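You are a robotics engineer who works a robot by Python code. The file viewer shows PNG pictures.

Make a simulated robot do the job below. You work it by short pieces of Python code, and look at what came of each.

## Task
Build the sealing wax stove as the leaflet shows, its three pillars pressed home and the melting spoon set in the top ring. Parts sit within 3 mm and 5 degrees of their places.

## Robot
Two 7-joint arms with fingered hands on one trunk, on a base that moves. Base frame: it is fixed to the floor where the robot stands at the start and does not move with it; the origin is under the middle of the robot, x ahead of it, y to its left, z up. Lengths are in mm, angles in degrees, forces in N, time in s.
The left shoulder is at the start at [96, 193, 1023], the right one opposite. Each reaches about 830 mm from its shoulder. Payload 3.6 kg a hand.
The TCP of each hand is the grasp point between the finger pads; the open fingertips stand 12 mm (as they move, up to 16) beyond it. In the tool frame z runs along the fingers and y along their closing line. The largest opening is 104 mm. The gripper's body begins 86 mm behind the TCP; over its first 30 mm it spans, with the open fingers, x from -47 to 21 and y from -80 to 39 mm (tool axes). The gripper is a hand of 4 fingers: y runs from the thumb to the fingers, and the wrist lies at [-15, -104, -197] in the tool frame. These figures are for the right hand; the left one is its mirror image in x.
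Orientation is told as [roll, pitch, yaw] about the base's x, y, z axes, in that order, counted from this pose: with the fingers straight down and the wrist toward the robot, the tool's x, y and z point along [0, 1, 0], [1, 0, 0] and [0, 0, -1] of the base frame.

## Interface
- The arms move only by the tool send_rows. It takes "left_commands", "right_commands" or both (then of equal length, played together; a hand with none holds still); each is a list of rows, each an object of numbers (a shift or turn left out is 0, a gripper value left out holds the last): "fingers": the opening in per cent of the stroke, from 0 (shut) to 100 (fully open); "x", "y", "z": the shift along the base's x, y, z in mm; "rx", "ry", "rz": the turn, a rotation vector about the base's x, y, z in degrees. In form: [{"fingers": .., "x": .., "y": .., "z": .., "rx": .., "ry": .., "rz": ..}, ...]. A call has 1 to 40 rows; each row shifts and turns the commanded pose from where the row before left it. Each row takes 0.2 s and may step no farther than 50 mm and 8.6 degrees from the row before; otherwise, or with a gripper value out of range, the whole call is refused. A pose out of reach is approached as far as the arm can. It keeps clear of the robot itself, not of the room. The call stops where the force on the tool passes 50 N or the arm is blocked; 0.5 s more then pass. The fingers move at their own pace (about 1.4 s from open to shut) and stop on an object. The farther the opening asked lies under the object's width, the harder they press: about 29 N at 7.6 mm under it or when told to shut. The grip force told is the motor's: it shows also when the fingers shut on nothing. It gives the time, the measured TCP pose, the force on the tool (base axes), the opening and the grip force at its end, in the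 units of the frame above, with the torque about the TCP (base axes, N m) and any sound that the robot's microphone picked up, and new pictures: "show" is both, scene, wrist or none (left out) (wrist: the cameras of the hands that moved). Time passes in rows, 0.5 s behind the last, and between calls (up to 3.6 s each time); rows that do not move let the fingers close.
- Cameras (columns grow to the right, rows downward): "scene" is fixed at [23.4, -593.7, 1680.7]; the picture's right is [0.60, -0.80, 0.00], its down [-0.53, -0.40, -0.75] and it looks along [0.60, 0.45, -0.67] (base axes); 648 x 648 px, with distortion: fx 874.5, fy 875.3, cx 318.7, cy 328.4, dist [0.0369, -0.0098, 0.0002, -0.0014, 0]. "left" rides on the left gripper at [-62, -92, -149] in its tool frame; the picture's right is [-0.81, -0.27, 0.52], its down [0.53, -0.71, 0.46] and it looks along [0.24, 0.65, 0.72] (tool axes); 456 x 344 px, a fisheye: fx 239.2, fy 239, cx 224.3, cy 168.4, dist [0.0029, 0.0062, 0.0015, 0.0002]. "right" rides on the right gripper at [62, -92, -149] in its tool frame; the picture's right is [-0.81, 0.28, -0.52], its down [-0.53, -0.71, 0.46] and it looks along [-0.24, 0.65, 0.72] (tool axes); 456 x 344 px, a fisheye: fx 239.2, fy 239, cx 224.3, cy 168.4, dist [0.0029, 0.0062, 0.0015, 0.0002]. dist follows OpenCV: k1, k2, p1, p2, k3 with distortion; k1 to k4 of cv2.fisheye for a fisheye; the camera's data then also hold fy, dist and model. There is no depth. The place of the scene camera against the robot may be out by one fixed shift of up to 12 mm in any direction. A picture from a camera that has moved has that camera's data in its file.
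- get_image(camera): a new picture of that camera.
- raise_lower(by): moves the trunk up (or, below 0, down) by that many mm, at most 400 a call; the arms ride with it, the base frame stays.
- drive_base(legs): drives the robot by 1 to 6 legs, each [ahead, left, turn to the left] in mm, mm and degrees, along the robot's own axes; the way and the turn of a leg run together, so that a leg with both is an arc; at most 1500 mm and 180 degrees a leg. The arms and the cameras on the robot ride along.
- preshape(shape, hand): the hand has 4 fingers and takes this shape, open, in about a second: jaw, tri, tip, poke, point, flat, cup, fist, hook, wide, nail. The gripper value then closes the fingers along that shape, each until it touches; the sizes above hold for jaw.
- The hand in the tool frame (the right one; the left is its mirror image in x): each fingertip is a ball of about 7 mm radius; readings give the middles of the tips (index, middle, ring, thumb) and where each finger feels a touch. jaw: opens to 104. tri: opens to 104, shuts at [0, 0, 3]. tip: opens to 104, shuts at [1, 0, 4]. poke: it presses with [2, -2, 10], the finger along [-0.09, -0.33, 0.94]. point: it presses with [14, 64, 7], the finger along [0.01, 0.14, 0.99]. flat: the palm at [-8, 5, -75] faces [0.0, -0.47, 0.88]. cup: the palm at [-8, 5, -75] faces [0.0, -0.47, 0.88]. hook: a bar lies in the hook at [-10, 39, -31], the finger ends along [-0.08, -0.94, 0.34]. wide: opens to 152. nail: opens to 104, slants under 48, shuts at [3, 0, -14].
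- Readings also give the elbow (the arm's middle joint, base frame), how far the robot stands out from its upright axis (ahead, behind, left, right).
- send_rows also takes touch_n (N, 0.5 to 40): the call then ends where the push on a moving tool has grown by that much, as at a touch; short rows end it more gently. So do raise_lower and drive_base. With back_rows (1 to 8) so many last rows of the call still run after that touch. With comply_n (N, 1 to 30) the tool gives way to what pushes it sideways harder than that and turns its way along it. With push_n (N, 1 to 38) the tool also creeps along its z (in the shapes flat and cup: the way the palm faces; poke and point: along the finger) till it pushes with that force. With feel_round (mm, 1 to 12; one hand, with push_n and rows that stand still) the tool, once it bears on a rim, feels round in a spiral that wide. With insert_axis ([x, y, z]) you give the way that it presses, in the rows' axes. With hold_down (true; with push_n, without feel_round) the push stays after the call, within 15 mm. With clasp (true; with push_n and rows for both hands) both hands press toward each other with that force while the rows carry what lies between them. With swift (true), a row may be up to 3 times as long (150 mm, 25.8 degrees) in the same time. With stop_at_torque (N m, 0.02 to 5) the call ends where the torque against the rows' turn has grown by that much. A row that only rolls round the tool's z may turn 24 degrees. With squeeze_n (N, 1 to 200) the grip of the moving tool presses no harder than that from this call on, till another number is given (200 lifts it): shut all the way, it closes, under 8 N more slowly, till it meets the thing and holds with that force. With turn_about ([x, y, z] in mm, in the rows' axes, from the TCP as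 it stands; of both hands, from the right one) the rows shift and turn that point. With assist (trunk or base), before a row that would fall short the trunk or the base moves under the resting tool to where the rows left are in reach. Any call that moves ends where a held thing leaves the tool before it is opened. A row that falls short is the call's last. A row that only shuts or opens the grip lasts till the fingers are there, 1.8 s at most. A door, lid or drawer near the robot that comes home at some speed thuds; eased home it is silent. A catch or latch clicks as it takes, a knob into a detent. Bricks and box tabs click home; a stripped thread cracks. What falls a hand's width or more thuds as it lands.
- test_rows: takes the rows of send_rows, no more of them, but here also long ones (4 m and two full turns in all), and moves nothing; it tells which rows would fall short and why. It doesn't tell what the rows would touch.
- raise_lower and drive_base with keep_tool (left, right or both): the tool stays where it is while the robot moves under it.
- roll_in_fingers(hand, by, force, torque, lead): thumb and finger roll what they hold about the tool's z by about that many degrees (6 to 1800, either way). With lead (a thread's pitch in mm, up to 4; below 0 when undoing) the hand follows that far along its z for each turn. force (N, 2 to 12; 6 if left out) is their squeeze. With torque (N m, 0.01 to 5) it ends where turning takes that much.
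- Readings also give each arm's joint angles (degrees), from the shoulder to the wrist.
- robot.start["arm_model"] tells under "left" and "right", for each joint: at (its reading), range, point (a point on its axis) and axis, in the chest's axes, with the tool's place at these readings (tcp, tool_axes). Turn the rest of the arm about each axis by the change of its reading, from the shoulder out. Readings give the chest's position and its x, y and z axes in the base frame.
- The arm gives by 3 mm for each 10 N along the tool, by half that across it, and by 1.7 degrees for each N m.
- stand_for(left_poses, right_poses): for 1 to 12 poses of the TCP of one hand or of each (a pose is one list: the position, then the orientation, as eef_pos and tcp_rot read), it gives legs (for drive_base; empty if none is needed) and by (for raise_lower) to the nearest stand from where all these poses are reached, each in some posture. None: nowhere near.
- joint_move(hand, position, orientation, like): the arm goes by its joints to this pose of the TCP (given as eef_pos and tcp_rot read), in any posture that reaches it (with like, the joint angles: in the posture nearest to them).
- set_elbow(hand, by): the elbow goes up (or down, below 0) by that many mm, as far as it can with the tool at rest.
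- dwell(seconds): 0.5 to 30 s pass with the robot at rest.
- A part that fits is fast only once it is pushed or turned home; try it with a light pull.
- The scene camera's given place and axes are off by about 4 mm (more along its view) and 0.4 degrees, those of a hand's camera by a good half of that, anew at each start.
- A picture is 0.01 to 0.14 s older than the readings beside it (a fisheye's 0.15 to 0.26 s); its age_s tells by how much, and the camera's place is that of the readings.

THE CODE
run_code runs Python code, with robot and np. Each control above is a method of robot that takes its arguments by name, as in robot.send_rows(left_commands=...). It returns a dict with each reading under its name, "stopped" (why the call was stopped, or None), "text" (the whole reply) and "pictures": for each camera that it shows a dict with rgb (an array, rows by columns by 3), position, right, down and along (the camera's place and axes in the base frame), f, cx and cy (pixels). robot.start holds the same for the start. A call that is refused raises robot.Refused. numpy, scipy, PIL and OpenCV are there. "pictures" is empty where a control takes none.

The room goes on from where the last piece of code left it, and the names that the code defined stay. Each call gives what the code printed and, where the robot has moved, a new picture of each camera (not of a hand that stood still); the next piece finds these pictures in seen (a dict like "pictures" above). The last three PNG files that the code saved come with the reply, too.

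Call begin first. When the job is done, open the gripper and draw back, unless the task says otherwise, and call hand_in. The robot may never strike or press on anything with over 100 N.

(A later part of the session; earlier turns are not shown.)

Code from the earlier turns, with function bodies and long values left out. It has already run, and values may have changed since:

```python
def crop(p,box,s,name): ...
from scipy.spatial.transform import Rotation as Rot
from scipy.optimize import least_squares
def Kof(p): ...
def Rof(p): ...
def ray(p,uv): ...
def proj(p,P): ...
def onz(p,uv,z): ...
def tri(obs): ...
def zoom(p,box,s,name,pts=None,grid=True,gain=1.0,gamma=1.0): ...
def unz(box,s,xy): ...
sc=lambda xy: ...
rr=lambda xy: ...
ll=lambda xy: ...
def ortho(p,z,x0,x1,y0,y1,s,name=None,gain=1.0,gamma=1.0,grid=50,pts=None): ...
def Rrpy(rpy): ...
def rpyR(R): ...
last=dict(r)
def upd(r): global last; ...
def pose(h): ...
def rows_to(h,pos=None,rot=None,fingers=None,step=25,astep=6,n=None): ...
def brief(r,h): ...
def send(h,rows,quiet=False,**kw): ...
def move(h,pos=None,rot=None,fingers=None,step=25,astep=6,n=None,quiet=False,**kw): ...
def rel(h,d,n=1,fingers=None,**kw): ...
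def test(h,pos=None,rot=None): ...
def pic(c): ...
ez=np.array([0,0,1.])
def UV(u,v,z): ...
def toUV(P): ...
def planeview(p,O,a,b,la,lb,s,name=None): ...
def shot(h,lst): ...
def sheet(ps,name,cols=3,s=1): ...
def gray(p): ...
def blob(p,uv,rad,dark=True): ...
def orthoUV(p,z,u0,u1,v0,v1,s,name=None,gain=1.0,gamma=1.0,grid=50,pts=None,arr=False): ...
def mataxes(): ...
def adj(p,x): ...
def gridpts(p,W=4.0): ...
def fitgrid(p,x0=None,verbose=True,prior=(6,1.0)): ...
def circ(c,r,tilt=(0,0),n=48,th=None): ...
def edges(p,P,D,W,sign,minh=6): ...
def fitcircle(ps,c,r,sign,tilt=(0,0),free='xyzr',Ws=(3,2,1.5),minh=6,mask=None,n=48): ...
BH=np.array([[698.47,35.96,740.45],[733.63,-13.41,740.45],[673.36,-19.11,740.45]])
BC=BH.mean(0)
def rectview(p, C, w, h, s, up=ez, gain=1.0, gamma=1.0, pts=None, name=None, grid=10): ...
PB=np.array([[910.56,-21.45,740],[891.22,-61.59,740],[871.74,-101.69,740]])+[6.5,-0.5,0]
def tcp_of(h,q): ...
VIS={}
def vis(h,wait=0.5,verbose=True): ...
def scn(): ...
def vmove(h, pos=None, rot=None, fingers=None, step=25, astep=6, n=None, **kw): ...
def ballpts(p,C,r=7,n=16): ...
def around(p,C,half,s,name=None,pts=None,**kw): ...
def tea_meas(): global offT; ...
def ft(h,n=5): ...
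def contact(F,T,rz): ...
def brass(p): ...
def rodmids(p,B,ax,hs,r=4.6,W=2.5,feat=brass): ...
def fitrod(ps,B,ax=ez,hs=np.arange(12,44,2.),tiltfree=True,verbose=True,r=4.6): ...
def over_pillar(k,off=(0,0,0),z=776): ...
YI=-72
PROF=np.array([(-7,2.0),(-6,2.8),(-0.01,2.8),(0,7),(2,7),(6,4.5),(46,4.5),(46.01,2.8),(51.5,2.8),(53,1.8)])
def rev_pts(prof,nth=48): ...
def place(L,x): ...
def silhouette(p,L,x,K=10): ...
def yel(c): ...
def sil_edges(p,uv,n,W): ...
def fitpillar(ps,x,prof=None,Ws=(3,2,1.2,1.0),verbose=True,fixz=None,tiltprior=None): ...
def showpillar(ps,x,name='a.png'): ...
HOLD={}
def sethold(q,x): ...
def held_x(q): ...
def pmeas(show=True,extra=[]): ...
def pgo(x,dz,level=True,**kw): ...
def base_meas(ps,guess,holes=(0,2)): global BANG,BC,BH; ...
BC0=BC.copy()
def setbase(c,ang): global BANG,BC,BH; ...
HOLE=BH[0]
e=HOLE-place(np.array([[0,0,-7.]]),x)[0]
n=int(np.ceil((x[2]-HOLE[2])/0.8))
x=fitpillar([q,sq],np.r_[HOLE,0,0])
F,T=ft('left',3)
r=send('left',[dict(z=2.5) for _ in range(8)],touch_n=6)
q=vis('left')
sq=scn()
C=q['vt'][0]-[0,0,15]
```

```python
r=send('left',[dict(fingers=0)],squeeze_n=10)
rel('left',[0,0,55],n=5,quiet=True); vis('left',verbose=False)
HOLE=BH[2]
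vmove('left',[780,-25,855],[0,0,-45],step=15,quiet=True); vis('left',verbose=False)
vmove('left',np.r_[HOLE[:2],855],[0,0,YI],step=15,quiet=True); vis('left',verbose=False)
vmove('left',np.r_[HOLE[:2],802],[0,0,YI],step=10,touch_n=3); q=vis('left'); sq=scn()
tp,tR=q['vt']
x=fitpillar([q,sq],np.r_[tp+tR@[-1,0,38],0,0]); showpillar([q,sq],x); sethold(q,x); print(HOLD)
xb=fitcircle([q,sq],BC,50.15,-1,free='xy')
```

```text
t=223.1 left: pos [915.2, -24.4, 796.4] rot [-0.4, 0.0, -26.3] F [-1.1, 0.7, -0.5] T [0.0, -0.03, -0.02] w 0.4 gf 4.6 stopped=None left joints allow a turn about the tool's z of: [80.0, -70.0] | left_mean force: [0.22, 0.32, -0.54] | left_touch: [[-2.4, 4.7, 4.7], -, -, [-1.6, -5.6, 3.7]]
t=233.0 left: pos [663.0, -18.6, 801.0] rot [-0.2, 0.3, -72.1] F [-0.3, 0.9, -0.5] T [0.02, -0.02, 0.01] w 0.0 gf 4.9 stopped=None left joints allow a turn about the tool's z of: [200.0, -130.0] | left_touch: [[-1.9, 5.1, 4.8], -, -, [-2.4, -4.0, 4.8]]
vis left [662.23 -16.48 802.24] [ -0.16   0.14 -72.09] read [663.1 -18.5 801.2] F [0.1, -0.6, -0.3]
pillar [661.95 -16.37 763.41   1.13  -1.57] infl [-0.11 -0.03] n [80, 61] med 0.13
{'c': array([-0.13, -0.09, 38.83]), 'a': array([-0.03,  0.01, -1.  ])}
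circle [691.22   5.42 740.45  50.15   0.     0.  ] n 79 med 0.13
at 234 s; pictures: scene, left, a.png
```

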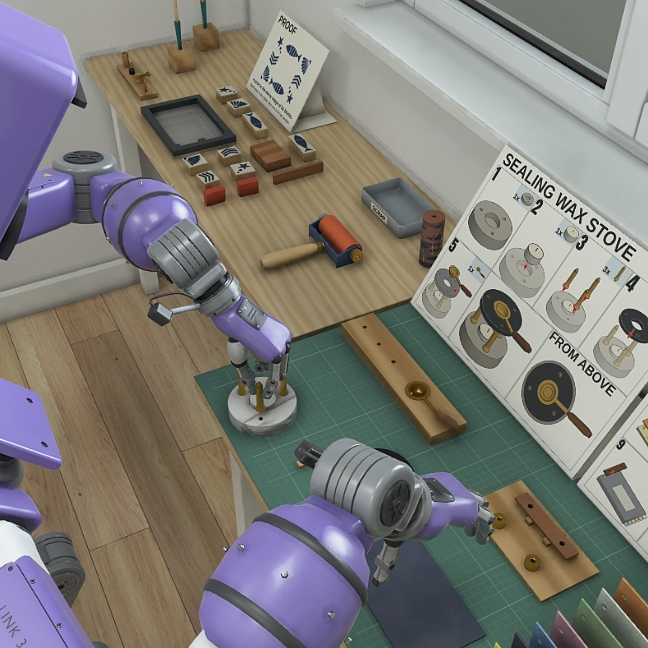

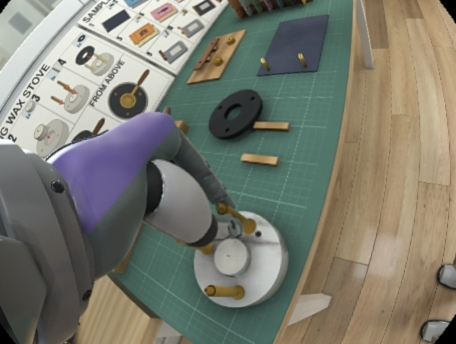

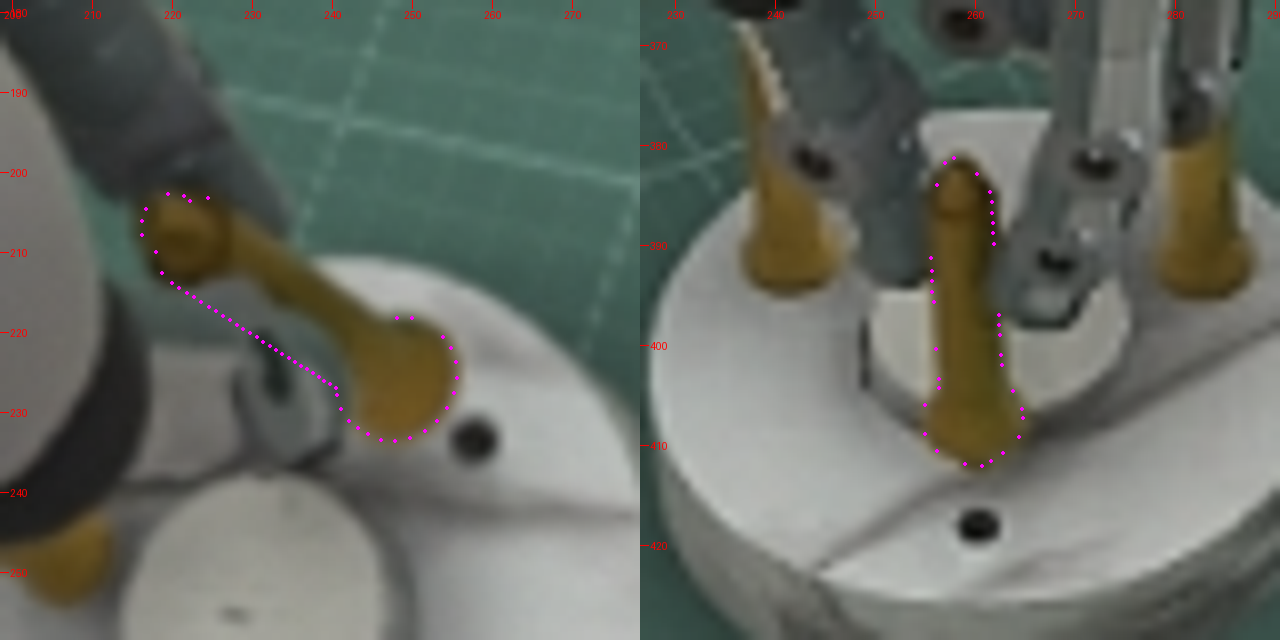

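```python
pgo(x,10,step=5,touch_n=3); x=pmeas(False)
for i in range(3):
    e=HOLE-place(np.array([[0,0,-7.]]),x)[0]
    if np.linalg.norm(e[:2])<0.65: break
    rel('left',[e[0]*0.7,e[1]*0.7,0],touch_n=2,quiet=True); x=pmeas(False)
n=int(np.ceil((x[2]-HOLE[2])/0.8))
send('left',[dict(z=-0.8) for _ in range(n)],touch_n=2); x=pmeas()
```

```text
t=234.6 left: pos [665.9, -15.4, 787.7] rot [-1.4, -0.4, -72.0] F [0.6, -0.2, 0.0] T [0.0, 0.0, -0.02] w 1.3 gf 4.9 stopped=None left joints allow a turn about the tool's z of: [200.0, -130.0] | left_touch: [[-2.2, 3.6, 5.5], -, -, [-2.1, -4.8, 3.1]]
vis left [664.9  -13.75 788.34] [ -1.39  -0.59 -72.05] read [665.8 -15.3 787.9] F [-0.2, 0.9, 0.2]
pillar [663.63 -14.42 749.81   0.69   0.17] infl [-0.07 -0.01] n [82, 65] med 0.13
  hold [-0.49 -0.16 38.55] [-1.43  1.3 ] tip-hole [0.73 0.84 2.36] collar-hole [0.76 0.76 9.36]
vis left [664.14 -14.38 788.4 ] [ -1.41  -0.56 -72.07] read [663.8 -16.1 788.1] F [-0.2, -0.4, -0.1]
pillar [662.85 -15.04 749.93   0.71   0.2 ] infl [-0.11  0.04] n [82, 66] med 0.14
  hold [-0.48 -0.14 38.49] [-1.44  1.3 ] tip-hole [-0.05  0.22  2.49] collar-hole [-0.02  0.14  9.48]
t=238.9 left: pos [665.4, -16.2, 778.8] rot [-1.4, -0.5, -72.1] F [-0.7, 1.1, -0.4] T [0.0, -0.02, 0.01] w 0.9 gf 4.2 stopped=None left joints allow a turn about the tool's z of: [200.0, -130.0] | left_touch: [[-1.7, 4.7, 4.4], -, -, [-2.3, -5.2, 3.7]]
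vis left [664.29 -14.7  778.53] [ -1.38  -0.58 -72.06] read [665.1 -15.9 778.8] F [-0.5, 0.7, 0.3]
pillar [663.4  -15.33 740.41   0.67  -0.84] infl [-0.2  -0.11] n [79, 62] med 0.17
  hold [-0.12 -0.05 38.14] [-2.39  0.96] tip-hole [ 0.63 -0.07 -7.04] collar-hole [ 0.53 -0.15 -0.04]
at 239 s; pictures: scene, left, a.png
```

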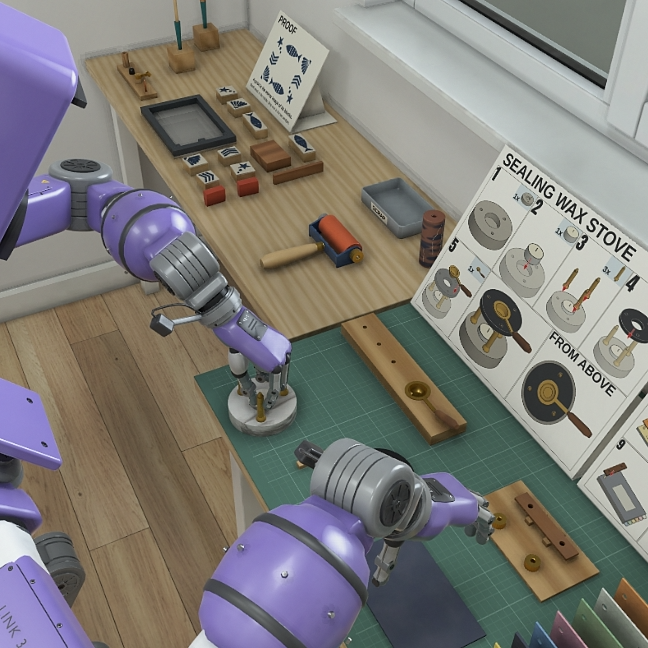

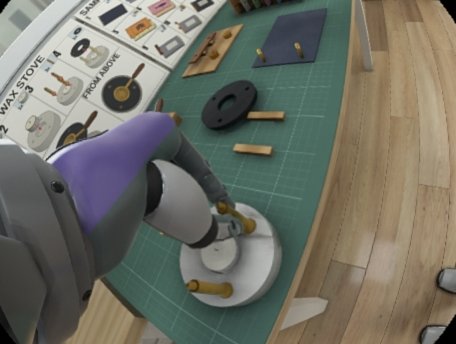

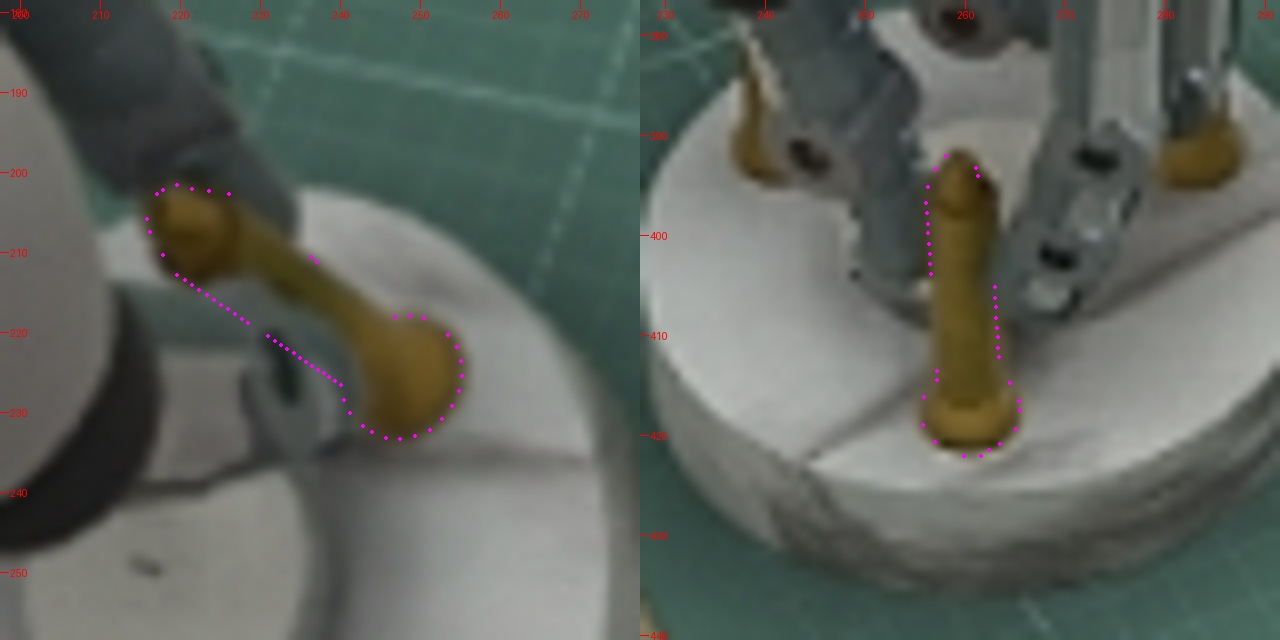

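```python
send('left',[dict(fingers=24)])
rel('left',[0,0,70],n=5,quiet=True)
r=upd(robot.preshape(shape='poke',hand='left')); print(r['left_fingertips'],r['left_grip_width'])
vis('left')
fd=np.array([0.09,-0.33,0.94]); fd/=np.linalg.norm(fd); fp=np.array([-2,-2,10.])
def pokeR(yaw):
    R=Rrpy([0,0,yaw]); d=R@fd; ax=np.cross(d,-ez); 
    return Rot.from_rotvec(ax/np.linalg.norm(ax)*np.arcsin(np.linalg.norm(ax))).as_matrix()@R
Rk=pokeR(-60); print(rpyR(Rk))
TOP=53.0
tgt=BH[2]+[0,0,TOP+20]-Rk@fp
test('left',tgt,Rk)
vmove('left',tgt+[0,0,20],Rk,astep=5,touch_n=3); vis('left')
vmove('left',tgt,Rk,touch_n=3); q=vis('left'); sq=scn(); tp,tR=q['vt']; C=tp+tR@fp
print(last['left_fingertips'])
sheet([around(sq,C,32,10,pts=proj(sq,C)),around(q,C,40,8,pts=proj(q,C))],'a.png',cols=2)
```

```text
t=240.9 left: pos [665.2, -15.9, 778.8] rot [-1.4, -0.5, -72.1] F [-0.5, 1.1, 0.2] T [0.0, -0.02, 0.03] w 26.7 gf 0.0 stopped=None left joints allow a turn about the tool's z of: [200.0, -130.0] | left_mean force: [-0.03, 0.11, 0.08]
[[-1.6, 5.5, 4.2], [8.5, -3.8, -44.4], [25.2, -6.9, -51.7], [-8.4, 1.5, -40.4]] 0.1
vis left [663.99 -14.19 848.62] [ -1.37  -0.54 -72.05] read [663.9 -15.6 848.5] F [-0.1, -0.8, -0.1]
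[ -5.47 -19.26 -59.07]
every row is in reach
left fingertips at the last pose, as now bent (base frame): [[663.0, -15.0, 820.0], [667.0, 9.0, 865.0], [679.0, 22.0, 870.0], [655.0, -1.0, 861.0]]
t=246.0 left: pos [664.3, -15.7, 843.9] rot [-5.7, -19.3, -59.2] F [1.4, -0.3, 0.2] T [0.01, -0.02, -0.02] w 0.1 gf 0.0 stopped=None left joints allow a turn about the tool's z of: [230.0, -50.0]
vis left [664.47 -12.77 843.35] [ -5.78 -19.25 -59.28] read [664.5 -15.5 843.4] F [-0.8, -0.1, -0.3]
t=247.8 left: pos [664.5, -15.4, 823.1] rot [-5.7, -19.3, -58.9] F [0.4, 0.6, 0.5] T [-0.03, 0.0, -0.04] w 0.1 gf 0.0 stopped=None left joints allow a turn about the tool's z of: [230.0, -50.0]
vis left [664.44 -12.59 822.98] [ -5.78 -19.22 -58.8 ] read [664.2 -15.5 823. ] F [-0.6, 0.1, -0.4]
[[-3.0, -0.3, 2.6], [9.3, -4.0, -47.1], [24.6, -7.0, -54.9], [-5.7, -2.4, -41.0]]
at 248 s; pictures: scene, left, a.png
```

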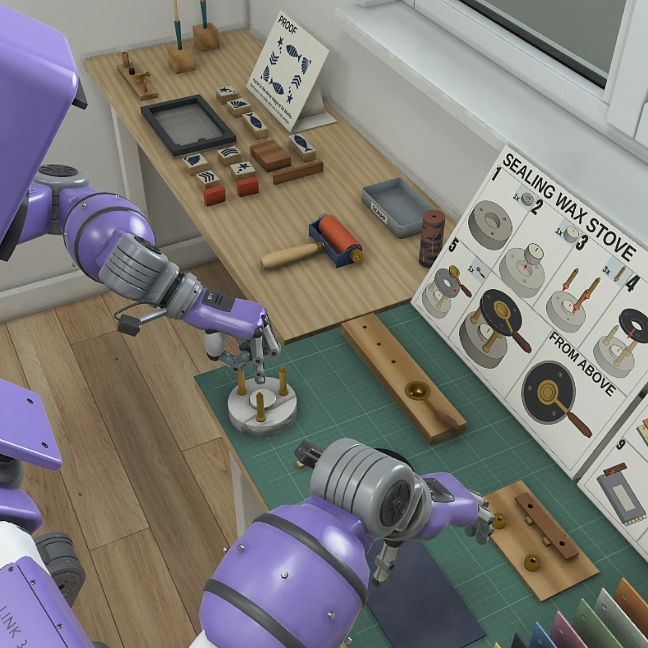

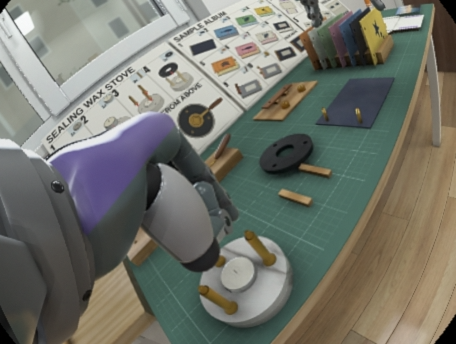

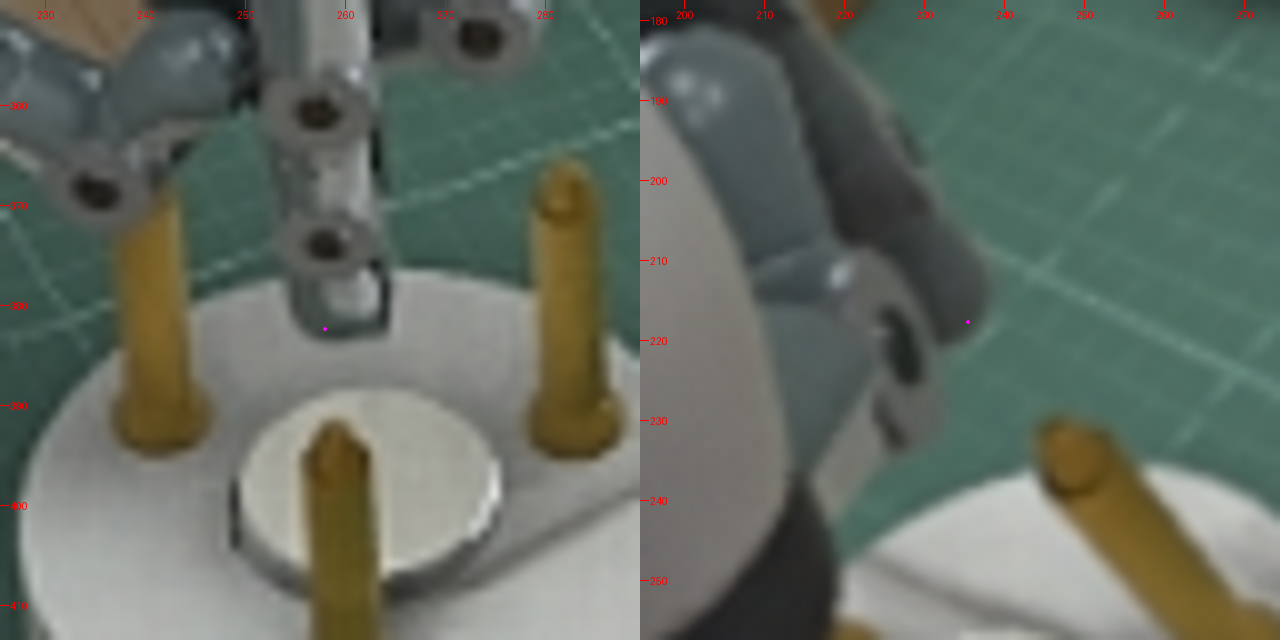

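```python
fp2=fp+2.2*np.array([0,0.94,0.33])
def press(k,fmax=10):
    top=BH[k]+[0,0,TOP]
    p=VIS['left']['vt'][0]; g=top-Rk@fp2
    if np.linalg.norm((p-g)[:2])>6:
        if p[2]<g[2]+18: vmove('left',np.r_[p[:2],g[2]+22],None,quiet=True); vis('left',verbose=False)
        vmove('left',g+[0,0,22],Rk,step=12,touch_n=3,quiet=True); vis('left',verbose=False)
    vmove('left',g+[0,0,5],Rk,step=6,touch_n=3,quiet=True); q=vis('left',verbose=False)
    for i in range(3):
        e=g-q['vt'][0]
        if np.linalg.norm(e[:2])<0.9: break
        rel('left',[e[0]*0.8,e[1]*0.8,0],quiet=True); q=vis('left',verbose=False)
    print('err',q['vt'][0]-g)
    r=send('left',[dict(z=-0.8) for _ in range(12)],touch_n=2.5)
    for i in range(7):
        r=rel('left',[0,0,-1.0],quiet=True)
        snd=[l for l in r['text'].split('\n') if 'touch' in l or 'hear' in l]
        q=vis('left',verbose=False); snd+=[l for l in last['text'].split('\n') if 'hear' in l]
        F=np.array(last['left_mean force']); print(F,q['vt'][0]-g,snd)
        if F[2]>fmax or np.linalg.norm(F[:2])>4.5: break
    sq=scn(); C=top
    sheet([around(sq,C,32,10),around(q,C,40,8)],'a.png',cols=2)
    rel('left',[0,0,25],n=4,quiet=True); vis('left',verbose=False)
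press(2)
```

```text
err [-0.49 -0.35  4.81]
t=252.8 left: pos [664.1, -13.2, 803.8] rot [-5.2, -19.2, -58.9] F [-0.4, 0.4, 2.1] T [0.0, 0.0, 0.01] w 0.1 gf 0.1 stopped=stopped in row 12 (left hand): the force on the tool changed by as much as was asked; the commanded pose now lies on the row's line, as far along as the tool got left joints allow a turn about the tool's z of: [240.0, -50.0] | heard: snap | stopped in row 12 (left hand): the force on the tool changed by as much as was asked; the commanded pose now lies on the row's line, as far along as the tool got | left_touch: [[-1.9, -0.8, 9.1], -, -, -]
[-0.13  0.07  2.5 ] [-0.23 -0.14 -0.12] ['left_touch: [[-2.4, 0.2, 8.1], -, -, -]']
[-0.19  0.48  4.19] [ 0.34 -0.87 -0.55] ['left_touch: [[-2.2, -1.9, 7.0], -, -, -]']
[0.16 0.76 5.88] [ 0.55 -0.17 -0.93] ['left_touch: [[-3.3, -1.5, 7.3], -, -, -]']
[0.38 0.58 7.64] [ 1.25 -0.77 -1.22] ['left_touch: [[-3.3, -1.4, 6.7], -, -, -]']
[1.83 0.45 5.5 ] [ 2.55 -0.67 -3.96] ['left_touch: [[-2.4, -1.9, 7.5], -, -, -]']
[ 1.36 -0.63  0.53] [ 1.56 -0.73 -7.17] ['left_touch: [[-4.2, 0.2, 5.5], -, -, -]']
[ 1.07 -0.2   0.73] [ 1.43 -0.8  -7.81] ['left_touch: [[-7.3, -5.0, 2.9], -, -, -]']
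at 262 s; pictures: scene, left, a.png
```

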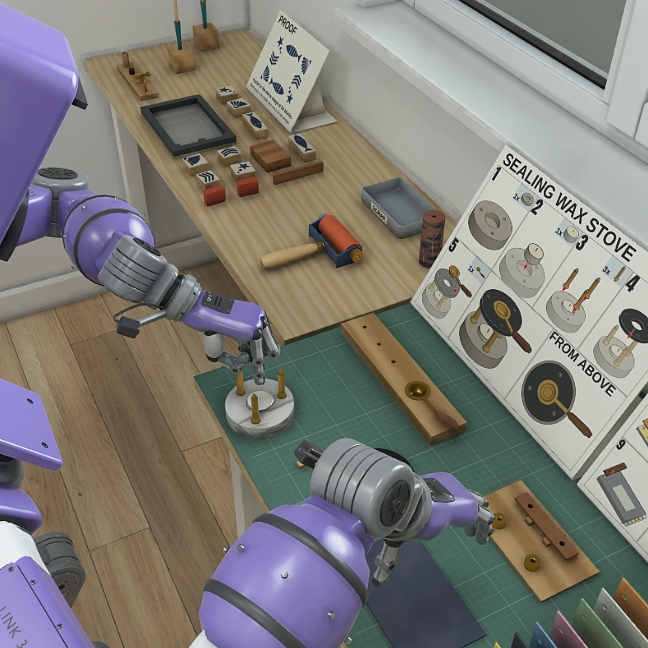

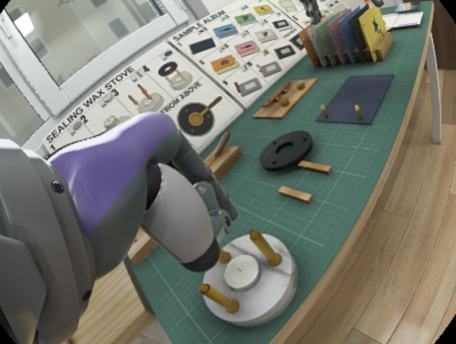

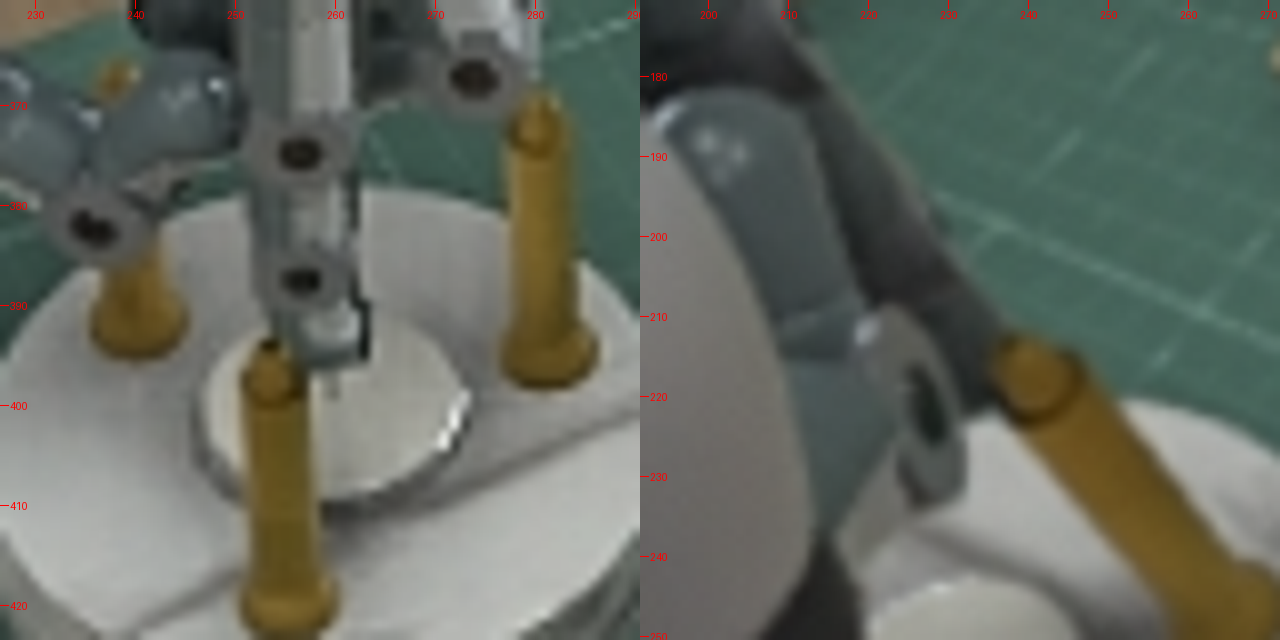

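```python
def base_meas2(ps,guess=None,ang=None):
    g=BC if guess is None else np.array(guess); ang=BANG if ang is None else ang
    c=fitcircle(ps,g,50.15,-1,free='xy',Ws=(5,3,1.5))[:3]
    angs=[];X=[]
    for a in(120,0,-120):
        h=c+35*np.array([np.cos(np.radians(ang+a)),np.sin(np.radians(ang+a)),0])
        x=fitpillar(ps,np.r_[h,0,0],Ws=(4,3,2,1.2,1.0)); d=place(np.array([[0,0,20.]]),x)[0]-c; X.append(x)
        angs.append((np.degrees(np.arctan2(d[1],d[0]))-a+180)%360-180)
    print('centre',c,'angles',np.array(angs)); return c,angs,X
rel('left',[-10,25,10],n=3,quiet=True)
q=vis('left'); sq=scn()
c,angs,X=base_meas2([q,sq],BC+[-5,1,0],BANG-3)
L=rev_pts(PROF)
sheet([around(p,c+[0,0,20],hf,640/2/hf,pts=np.concatenate([silhouette(p,L,x)[1][::3] for x in X])) for p,hf in((q,64),(sq,40))],'a.png',cols=2)
```

```text
vis left [654.53  14.81 828.91] [ -5.25 -19.3  -59.03] read [654.2  11.6 828.2] F [0.2, -0.2, 0.1]
circle [686.03   6.11 740.45  50.15   0.     0.  ] n 81 med 0.13
pillar [685.52  41.66 740.86   0.47   0.13] infl [-0.22  0.  ] n [76, 42] med 0.1
pillar [716.59 -10.75 741.26   1.02  -1.27] infl [-0.27 -0.03] n [28, 67] med 0.14
pillar [656.4  -11.78 740.39  -0.35  -0.62] infl [-0.2  0. ] n [96, 67] med 0.19
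centre [686.03   6.11 740.45] angles [-29.24 -29.76 -29.24]
at 264 s; pictures: scene, left, a.png
```

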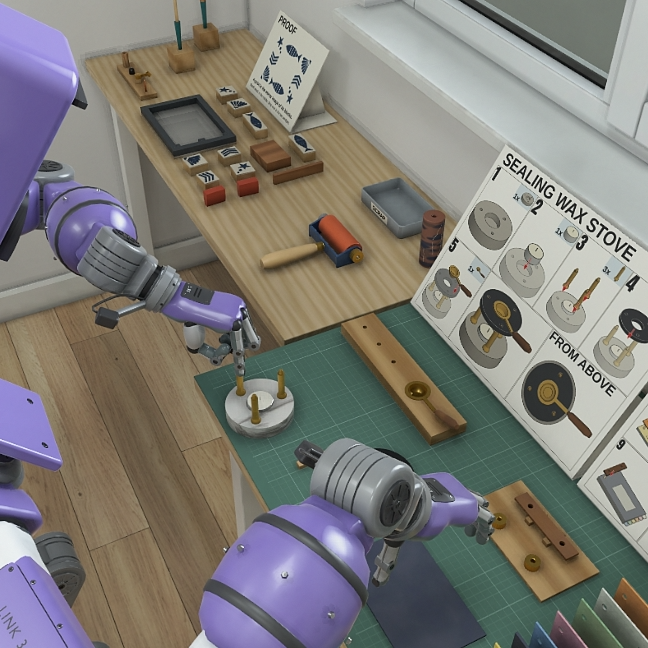

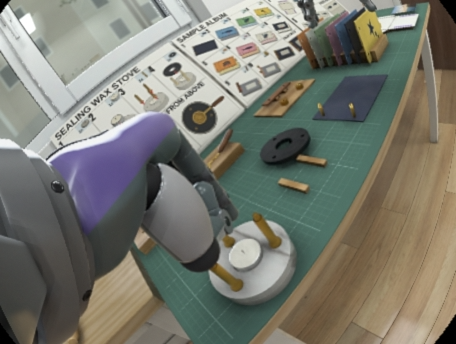

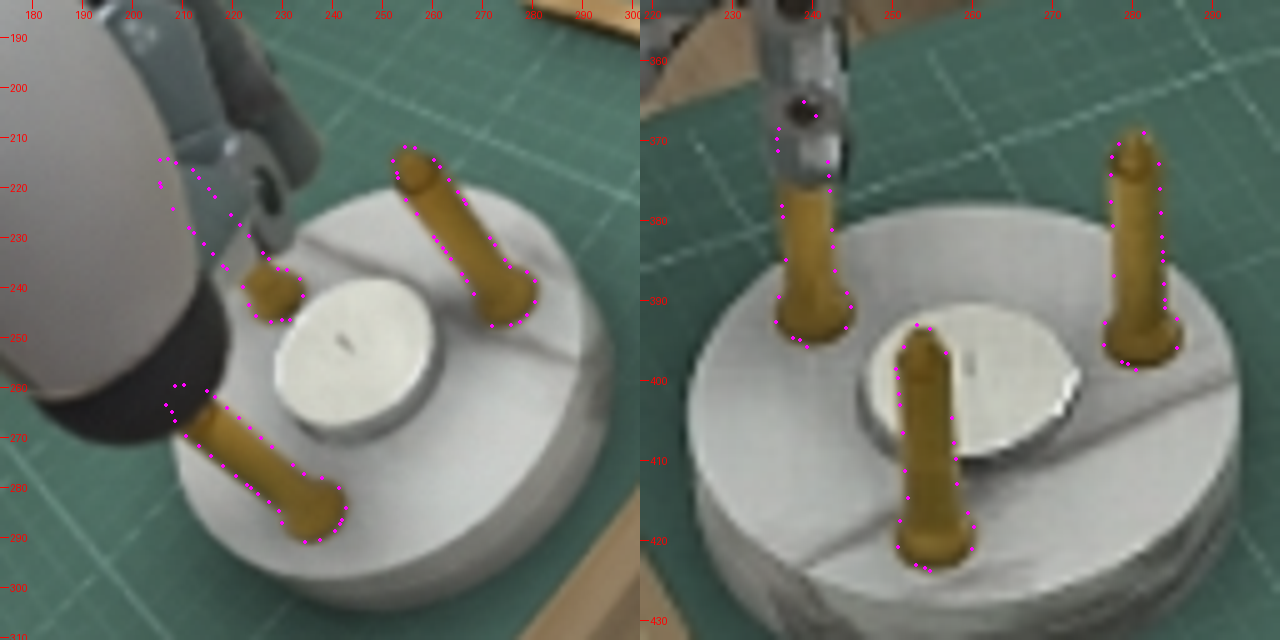

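```python
setbase(c,np.mean(angs))
fp2=fp+3.2*np.array([0,0.94,0.33])+[0.5,0,0]
def press(k,fmax=6):
    top=BH[k]+[0,0,TOP]
    p=VIS['left']['vt'][0]; g=top-Rk@fp2
    if np.linalg.norm((p-g)[:2])>6:
        if p[2]<g[2]+18: vmove('left',np.r_[p[:2],g[2]+22],None,quiet=True); vis('left',verbose=False)
        vmove('left',g+[0,0,22],Rk,step=12,touch_n=3,quiet=True); vis('left',verbose=False)
    vmove('left',g+[0,0,5],Rk,step=6,touch_n=3,quiet=True); q=vis('left',verbose=False)
    for i in range(3):
        e=g-q['vt'][0]
        if np.linalg.norm(e[:2])<0.9: break
        rel('left',[e[0]*0.8,e[1]*0.8,0],quiet=True); q=vis('left',verbose=False)
    print('err',q['vt'][0]-g)
    r=send('left',[dict(z=-0.8) for _ in range(12)],touch_n=2.5)
    heard='snap' in r['text']
    for i in range(4):
        if heard: break
        r=rel('left',[0,0,-1.0],quiet=True)
        snd=[l for l in r['text'].split('\n') if 'touch' in l or 'hear' in l]
        q=vis('left',verbose=False); snd+=[l for l in last['text'].split('\n') if 'hear' in l]
        F=np.array(last['left_mean force']); print(F,q['vt'][0]-g,snd); heard=any('snap' in s for s in snd)
        if F[2]>fmax or np.linalg.norm(F[:2])>2: break
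    print('snap heard',heard)
    rel('left',[0,0,25],n=4,quiet=True); vis('left',verbose=False)
press(0)
```

```text
err [ 0.49 -0.51  5.39]
t=271.8 left: pos [684.8, 44.4, 802.8] rot [-5.6, -19.4, -59.3] F [0.8, 0.3, 2.0] T [-0.01, 0.0, -0.03] w 0.1 gf 0.1 stopped=stopped in row 10 (left hand): the force on the tool changed by as much as was asked; the commanded pose now lies on the row's line, as far along as the tool got left joints allow a turn about the tool's z of: [240.0, -60.0] | heard: snap | stopped in row 10 (left hand): the force on the tool changed by as much as was asked; the commanded pose now lies on the row's line, as far along as the tool got | left_touch: [[-1.6, 0.5, 8.5], -, -, -]
snap heard True
at 274 s; pictures: scene, left
```

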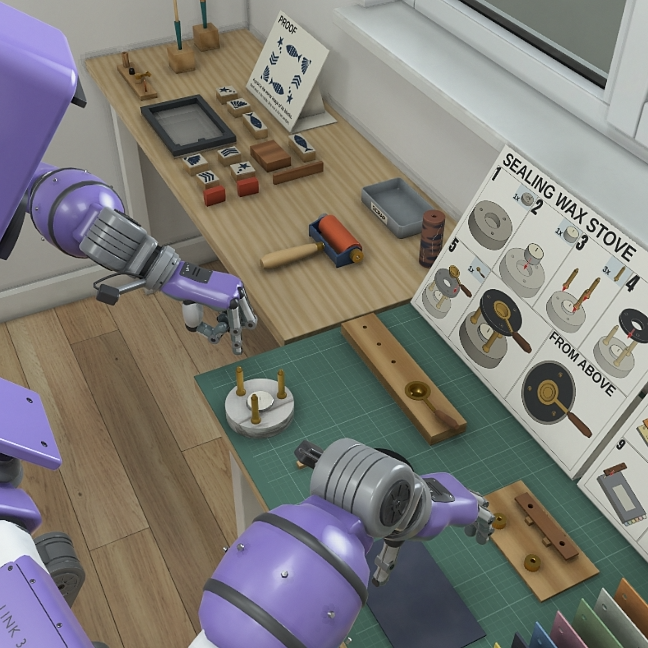

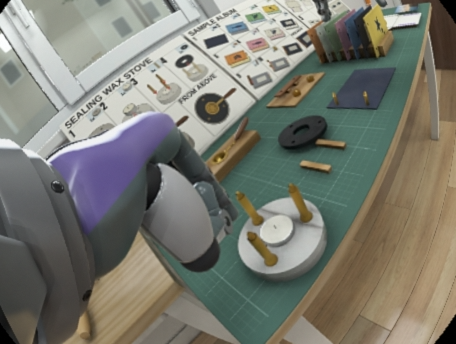

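```python
press(1,fmax=3.5)
press(2,fmax=3.5)
Rk2=pokeR(-45)
vmove('left',np.array([618,14,830])-Rk2@fp,Rk2,step=12,touch_n=3); q=vis('left'); sq=scn()
c,angs,X=base_meas2([q,sq])
setbase(c,np.median(angs))
```

```text
err [ 0.65 -0.1   6.42]
t=282.5 left: pos [715.5, -7.6, 802.8] rot [-5.7, -19.1, -59.4] F [1.2, -0.9, 1.5] T [-0.02, 0.0, -0.01] w 0.1 gf 0.0 stopped=stopped in row 12 (left hand): the force on the tool changed by as much as was asked; the commanded pose now lies on the row's line, as far along as the tool got left joints allow a turn about the tool's z of: [220.0, -110.0] | stopped in row 12 (left hand): the force on the tool changed by as much as was asked; the commanded pose now lies on the row's line, as far along as the tool got | left_touch: [[-1.9, -0.8, 9.7], -, -, -]
[-0.22 -0.59  2.2 ] [ 0.33 -0.1  -0.31] ['left_touch: [[-2.2, -1.5, 7.7], -, -, -]']
[-0.2   1.36  4.31] [-0.6  -0.16 -0.71] ['left_touch: [[-2.7, -1.5, 7.4], -, -, -]']
snap heard False
err [-0.36  0.58  5.05]
t=294.6 left: pos [657.1, -7.3, 802.9] rot [-5.1, -19.2, -59.0] F [0.4, 0.3, 1.5] T [-0.02, 0.03, 0.02] w 0.1 gf 0.2 stopped=stopped in row 9 (left hand): the force on the tool changed by as much as was asked; the commanded pose now lies on the row's line, as far along as the tool got left joints allow a turn about the tool's z of: [240.0, -50.0] | stopped in row 9 (left hand): the force on the tool changed by as much as was asked; the commanded pose now lies on the row's line, as far along as the tool got | left_touch: [[-1.8, -0.8, 8.1], -, -, -]
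[0.06 0.4  2.21] [ 0.36 -0.8  -0.1 ] ['left_touch: [[-1.6, -1.2, 7.9], -, -, -]']
[0.44 0.58 4.11] [ 0.29 -0.61 -0.8 ] ['left_touch: [[-3.2, -1.8, 7.6], -, -, -]']
snap heard False
t=299.5 left: pos [643.3, 0.8, 830.1] rot [-5.4, -19.4, -54.1] F [0.2, 0.7, 0.0] T [0.02, 0.0, -0.02] w 0.1 gf 0.0 stopped=None left hand out of reach, approached as far as the arm can: row 2 (row 2: joint 4 at its end (1 is at the shoulder); short by 7.0 mm and 2.0 degrees) | left joints allow a turn about the tool's z of: [250.0, 0.0]
vis left [642.81   1.42 830.42] [ -5.42 -19.3  -54.24] read [643.4   0.8 829.7] F [0.5, 0.4, -0.3]
circle [686.12   6.03 740.45  50.15   0.     0.  ] n 76 med 0.13
pillar [685.36  41.03 741.24  -0.17  -0.06] infl [-0.07 -0.06] n [77, 29] med 0.12
pillar [716.67 -10.59 741.21   1.42  -1.58] infl [-0.22 -0.01] n [12, 68] med 0.11
pillar [656.42 -11.74 740.43  -0.25  -0.87] infl [-0.17  0.02] n [93, 66] med 0.13
centre [686.12   6.03 740.45] angles [-28.73 -29.71 -29.48]
at 300 s; pictures: scene, left
```

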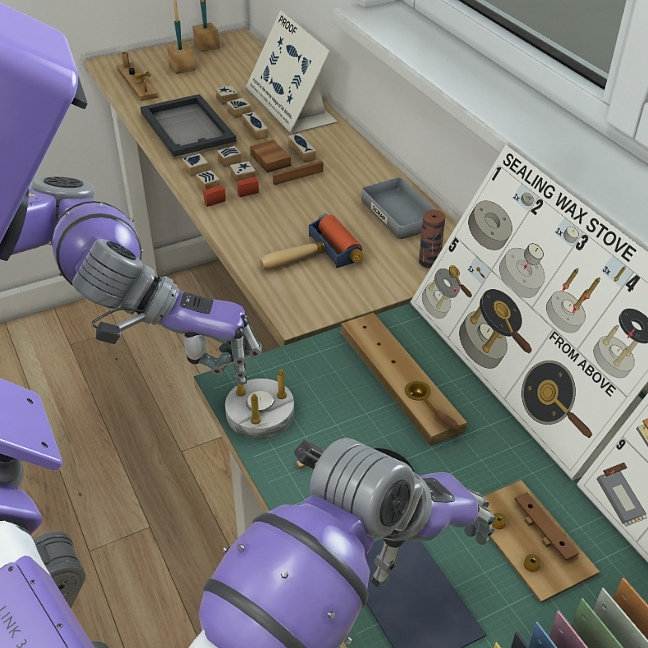

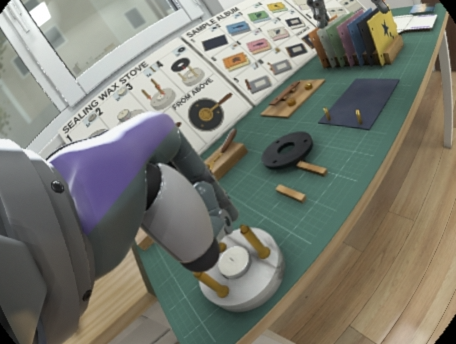

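```python
r=upd(robot.raise_lower(by=70)); brief(r,'left'); print(r['chest position'],r['chest axes'],r['left_joint angles'],r['right_eef_pos'])
vis('left')
nrm=np.array([np.cos(np.radians(-8)),np.sin(np.radians(-8)),0])
st=np.r_[(BC-66*nrm)[:2],726]
Rk2=pokeR(-55)
rows=rows_to('left',st+[0,0,100]-Rk2@fp,Rk2)+[dict(z=-20.)]*5
print(robot.test_rows(left_commands=rows)['text'])
```

```text
t=301.5 left: pos [643.4, 0.2, 899.0] rot [-5.4, -19.2, -53.8] F [-0.3, 0.4, -0.7] T [-0.01, 0.05, 0.0] w 0.1 gf 0.1 stopped=None 
[304.2, 174.9, 1100.7] [[0.7426, -0.3849, -0.5481], [0.4602, 0.8878, 0.0001], [0.4866, -0.2523, 0.8364]] [70.2, 30.2, -45.1, 141.6, 24.2, -87.4, 44.4] [530.9, -355.0, 941.7]
vis left [643.87   1.87 900.22] [ -5.51 -19.19 -53.81] read [643.1   0.2 899.5] F [0.5, -0.8, 0.3]
every row is in reach
left fingertips at the last pose, as now bent (base frame): [[622.0, 15.0, 734.0], [623.0, 41.0, 779.0], [633.0, 55.0, 784.0], [612.0, 30.0, 775.0]]
at 302 s; pictures: scene, right, left
```

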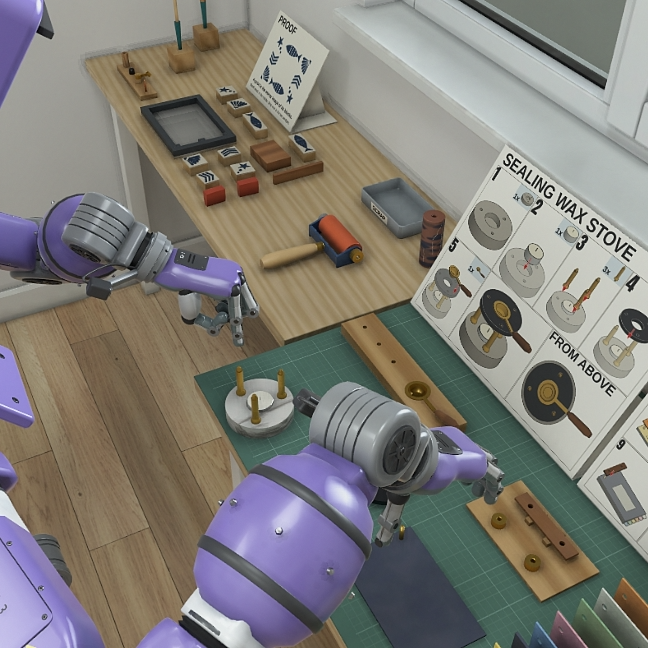

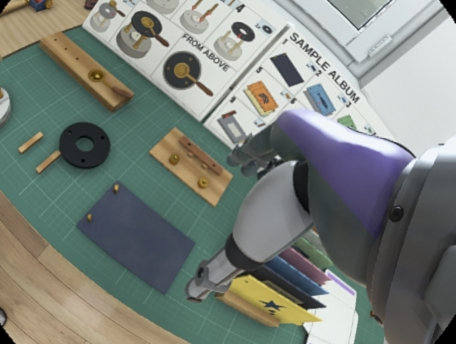

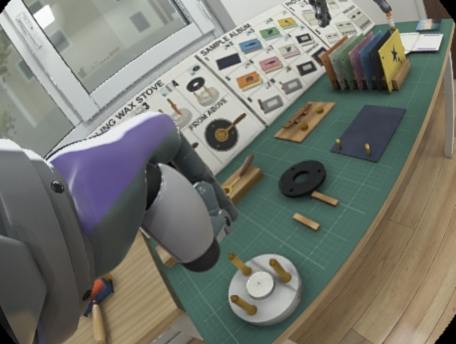

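```python
rel('right',[0,0,-70],n=4,quiet=True)
vmove('left',st+[0,0,100]-Rk2@fp,Rk2,step=20,quiet=True); vis('left',verbose=False)
vmove('left',st+[0,0,25]-Rk2@fp,Rk2,step=10,touch_n=3,quiet=True); vis('left',verbose=False)
vmove('left',st-Rk2@fp,Rk2,step=5,touch_n=3); q=vis('left')
tp,tR=q['vt']; print('finger',tp+tR@fp,'target',st)
send('left',[dict(x=float(nrm[0]*1.5),y=float(nrm[1]*1.5)) for _ in range(10)],touch_n=6)
q=vis('left'); sq=scn(); print('finger',q['vt'][0]+q['vt'][1]@fp)
c,angs,X=base_meas2([q,sq],BC+4*nrm)
```

```text
t=310.4 left: pos [623.7, 16.1, 734.0] rot [-5.2, -19.1, -53.9] F [0.7, 0.1, 0.1] T [0.01, 0.0, 0.03] w 0.1 gf 0.1 stopped=None left joints allow a turn about the tool's z of: [300.0, -110.0]
vis left [622.7   16.64 733.97] [ -5.16 -19.19 -53.64] read [623.8  16.1 733.8] F [-0.1, 0.1, -0.3]
finger [621.16  13.86 724.07] target [620.76  15.22 726.  ]
t=313.4 left: pos [638.5, 15.1, 734.5] rot [-5.4, -19.2, -53.8] F [-3.0, 1.8, 0.8] T [-0.01, 0.03, 0.03] w 0.1 gf 0.1 stopped=None left joints allow a turn about the tool's z of: [300.0, -110.0] | left_touch: [[2.0, 3.8, 3.9], -, -, -]
vis left [638.34  16.97 734.34] [ -5.2  -19.05 -53.69] read [638.8  15.2 734. ] F [-2.1, 0.9, -0.8]
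finger [636.77  14.2  724.44]
circle [692.84   6.07 740.45  50.15   0.     0.  ] n 31 med 0.4
pillar [675.08  13.85 778.72   3.79  -6.85] infl [ 0.   -0.01] n [0, 42] med 0.16
pillar [810.49  51.65 636.38 -52.7   64.15] infl [0.   0.54] n [0, 70] med 0.14
pillar [932.92 217.93 364.12   5.81  -7.21] infl [0.   0.89] n [0, 41] med 0.01
centre [692.84   6.07 740.45] angles [ 42.22  23.63 161.45]
at 314 s; pictures: scene, right, left
```

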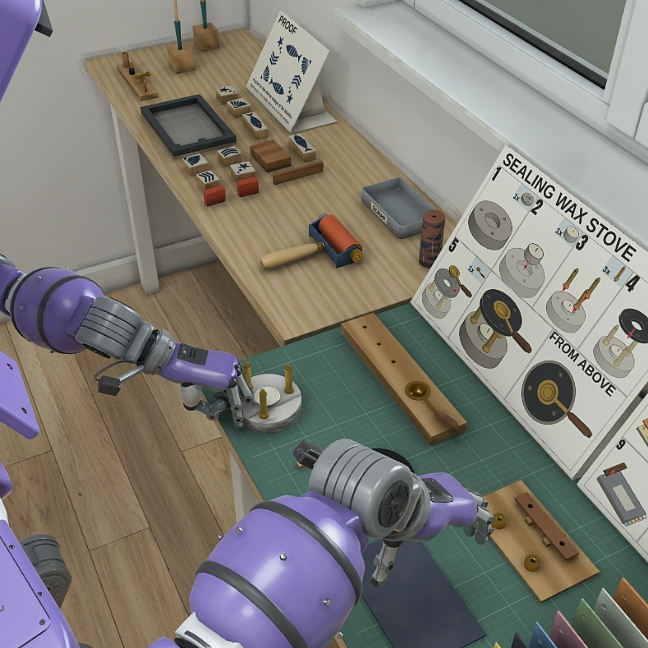

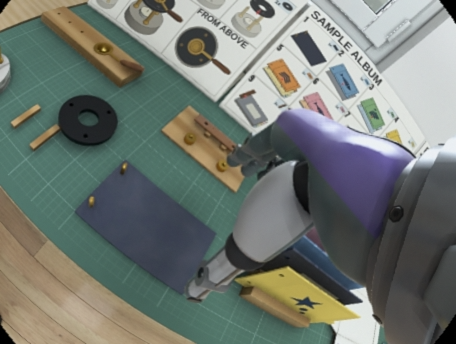

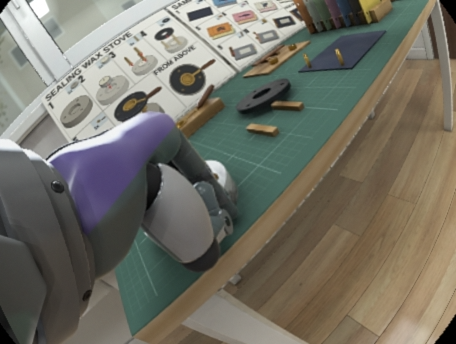

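```python
def fitbase(ps,c,ang,Ws=(4,3,2,1.2,1.0),prof=None,show='a.png'):
    L=rev_pts(PROF[3:] if prof is None else prof); x=np.array([c[0],c[1],ang],float)
    def pil(x,a): return np.r_[x[0]+35*np.cos(np.radians(x[2]+a)),x[1]+35*np.sin(np.radians(x[2]+a)),740.55,0,0]
    for W in Ws:
        O=[]
        for p in ps:
            for a in(120,0,-120):
                l,uv,n=silhouette(p,L,pil(x,a)); ok,e=sil_edges(p,uv,n,W)
                if ok.sum()>3: O.append((p,a,l[ok],e[ok],n[ok]))
        s=least_squares(lambda y:np.concatenate([((proj(p,place(l,pil(y,a)))-e)*n).sum(1)-0.08 for p,a,l,e,n in O]),x,loss='cauchy',f_scale=0.3); x=s.x
    print('base',x,'n',[len(o[2]) for o in O],'med',np.round(np.median(np.abs(s.fun)),2),'vs start',x-[BC0[0],BC0[1],-24.6])
    if show: sheet([around(p,np.r_[x[:2],760],64 if p['model']=='fisheye' else 40,5 if p['model']=='fisheye' else 8,pts=np.concatenate([silhouette(p,L,pil(x,a))[1][::3] for a in(120,0,-120)]+[proj(p,circ(np.r_[x[:2],740.45],50)[0])])) for p in ps],show,cols=len(ps))
    return x
xb=fitbase([sq],[697,3],-29)
```

```text
base [700.4    3.43 -28.37] n [44, 68, 65] med 0.18 vs start [-1.42  2.28 -3.77]
at 314 s; pictures: a.png
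```

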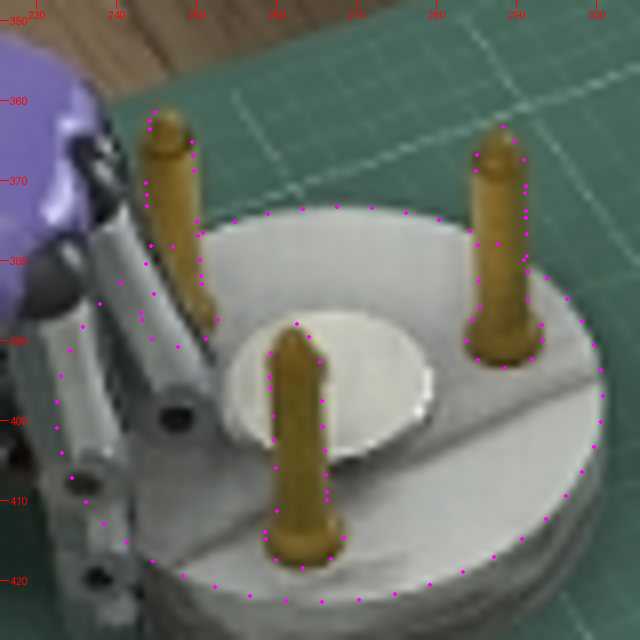

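```python
send('left',[dict(x=0.5,y=-0.6) for _ in range(3)],touch_n=6)
xb=fitbase([scn()],xb[:2],xb[2],show=None)
rel('left',-nrm*12,n=3,quiet=True); rel('left',[0,0,110],n=6,quiet=True); vis('left',verbose=False)
r=upd(robot.preshape(shape='tip',hand='left'))
vmove('left',[700,70,850],[0,0,-60],step=20,astep=5); q=vis('left'); sq=scn()
xb=fitbase([q,sq],xb[:2],xb[2]); setbase(np.r_[xb[:2],740.45],xb[2])
```

```text
t=315.2 left: pos [639.8, 13.4, 732.9] rot [-5.3, -19.2, -53.9] F [-0.3, 0.0, 0.0] T [0.01, -0.04, 0.02] w 0.1 gf 0.1 stopped=None left joints allow a turn about the tool's z of: [300.0, -110.0]
base [700.52   3.43 -28.37] n [33, 68, 65] med 0.18 vs start [-1.3   2.28 -3.77]
t=320.8 left: pos [700.4, 69.7, 848.9] rot [-0.1, -0.1, -60.5] F [0.5, 0.2, -0.8] T [0.0, 0.02, -0.03] w 98.2 gf 0.0 stopped=None left joints allow a turn about the tool's z of: [210.0, -120.0]
vis left [700.15  70.67 850.07] [ -0.08  -0.08 -60.36] read [700.4  69.6 848.8] F [0.1, 0.2, 0.6]
base [700.35   3.38 -28.14] n [63, 68, 68, 66, 68, 65] med 0.18 vs start [-1.47  2.23 -3.54]
at 321 s; pictures: scene, left, a.png
```

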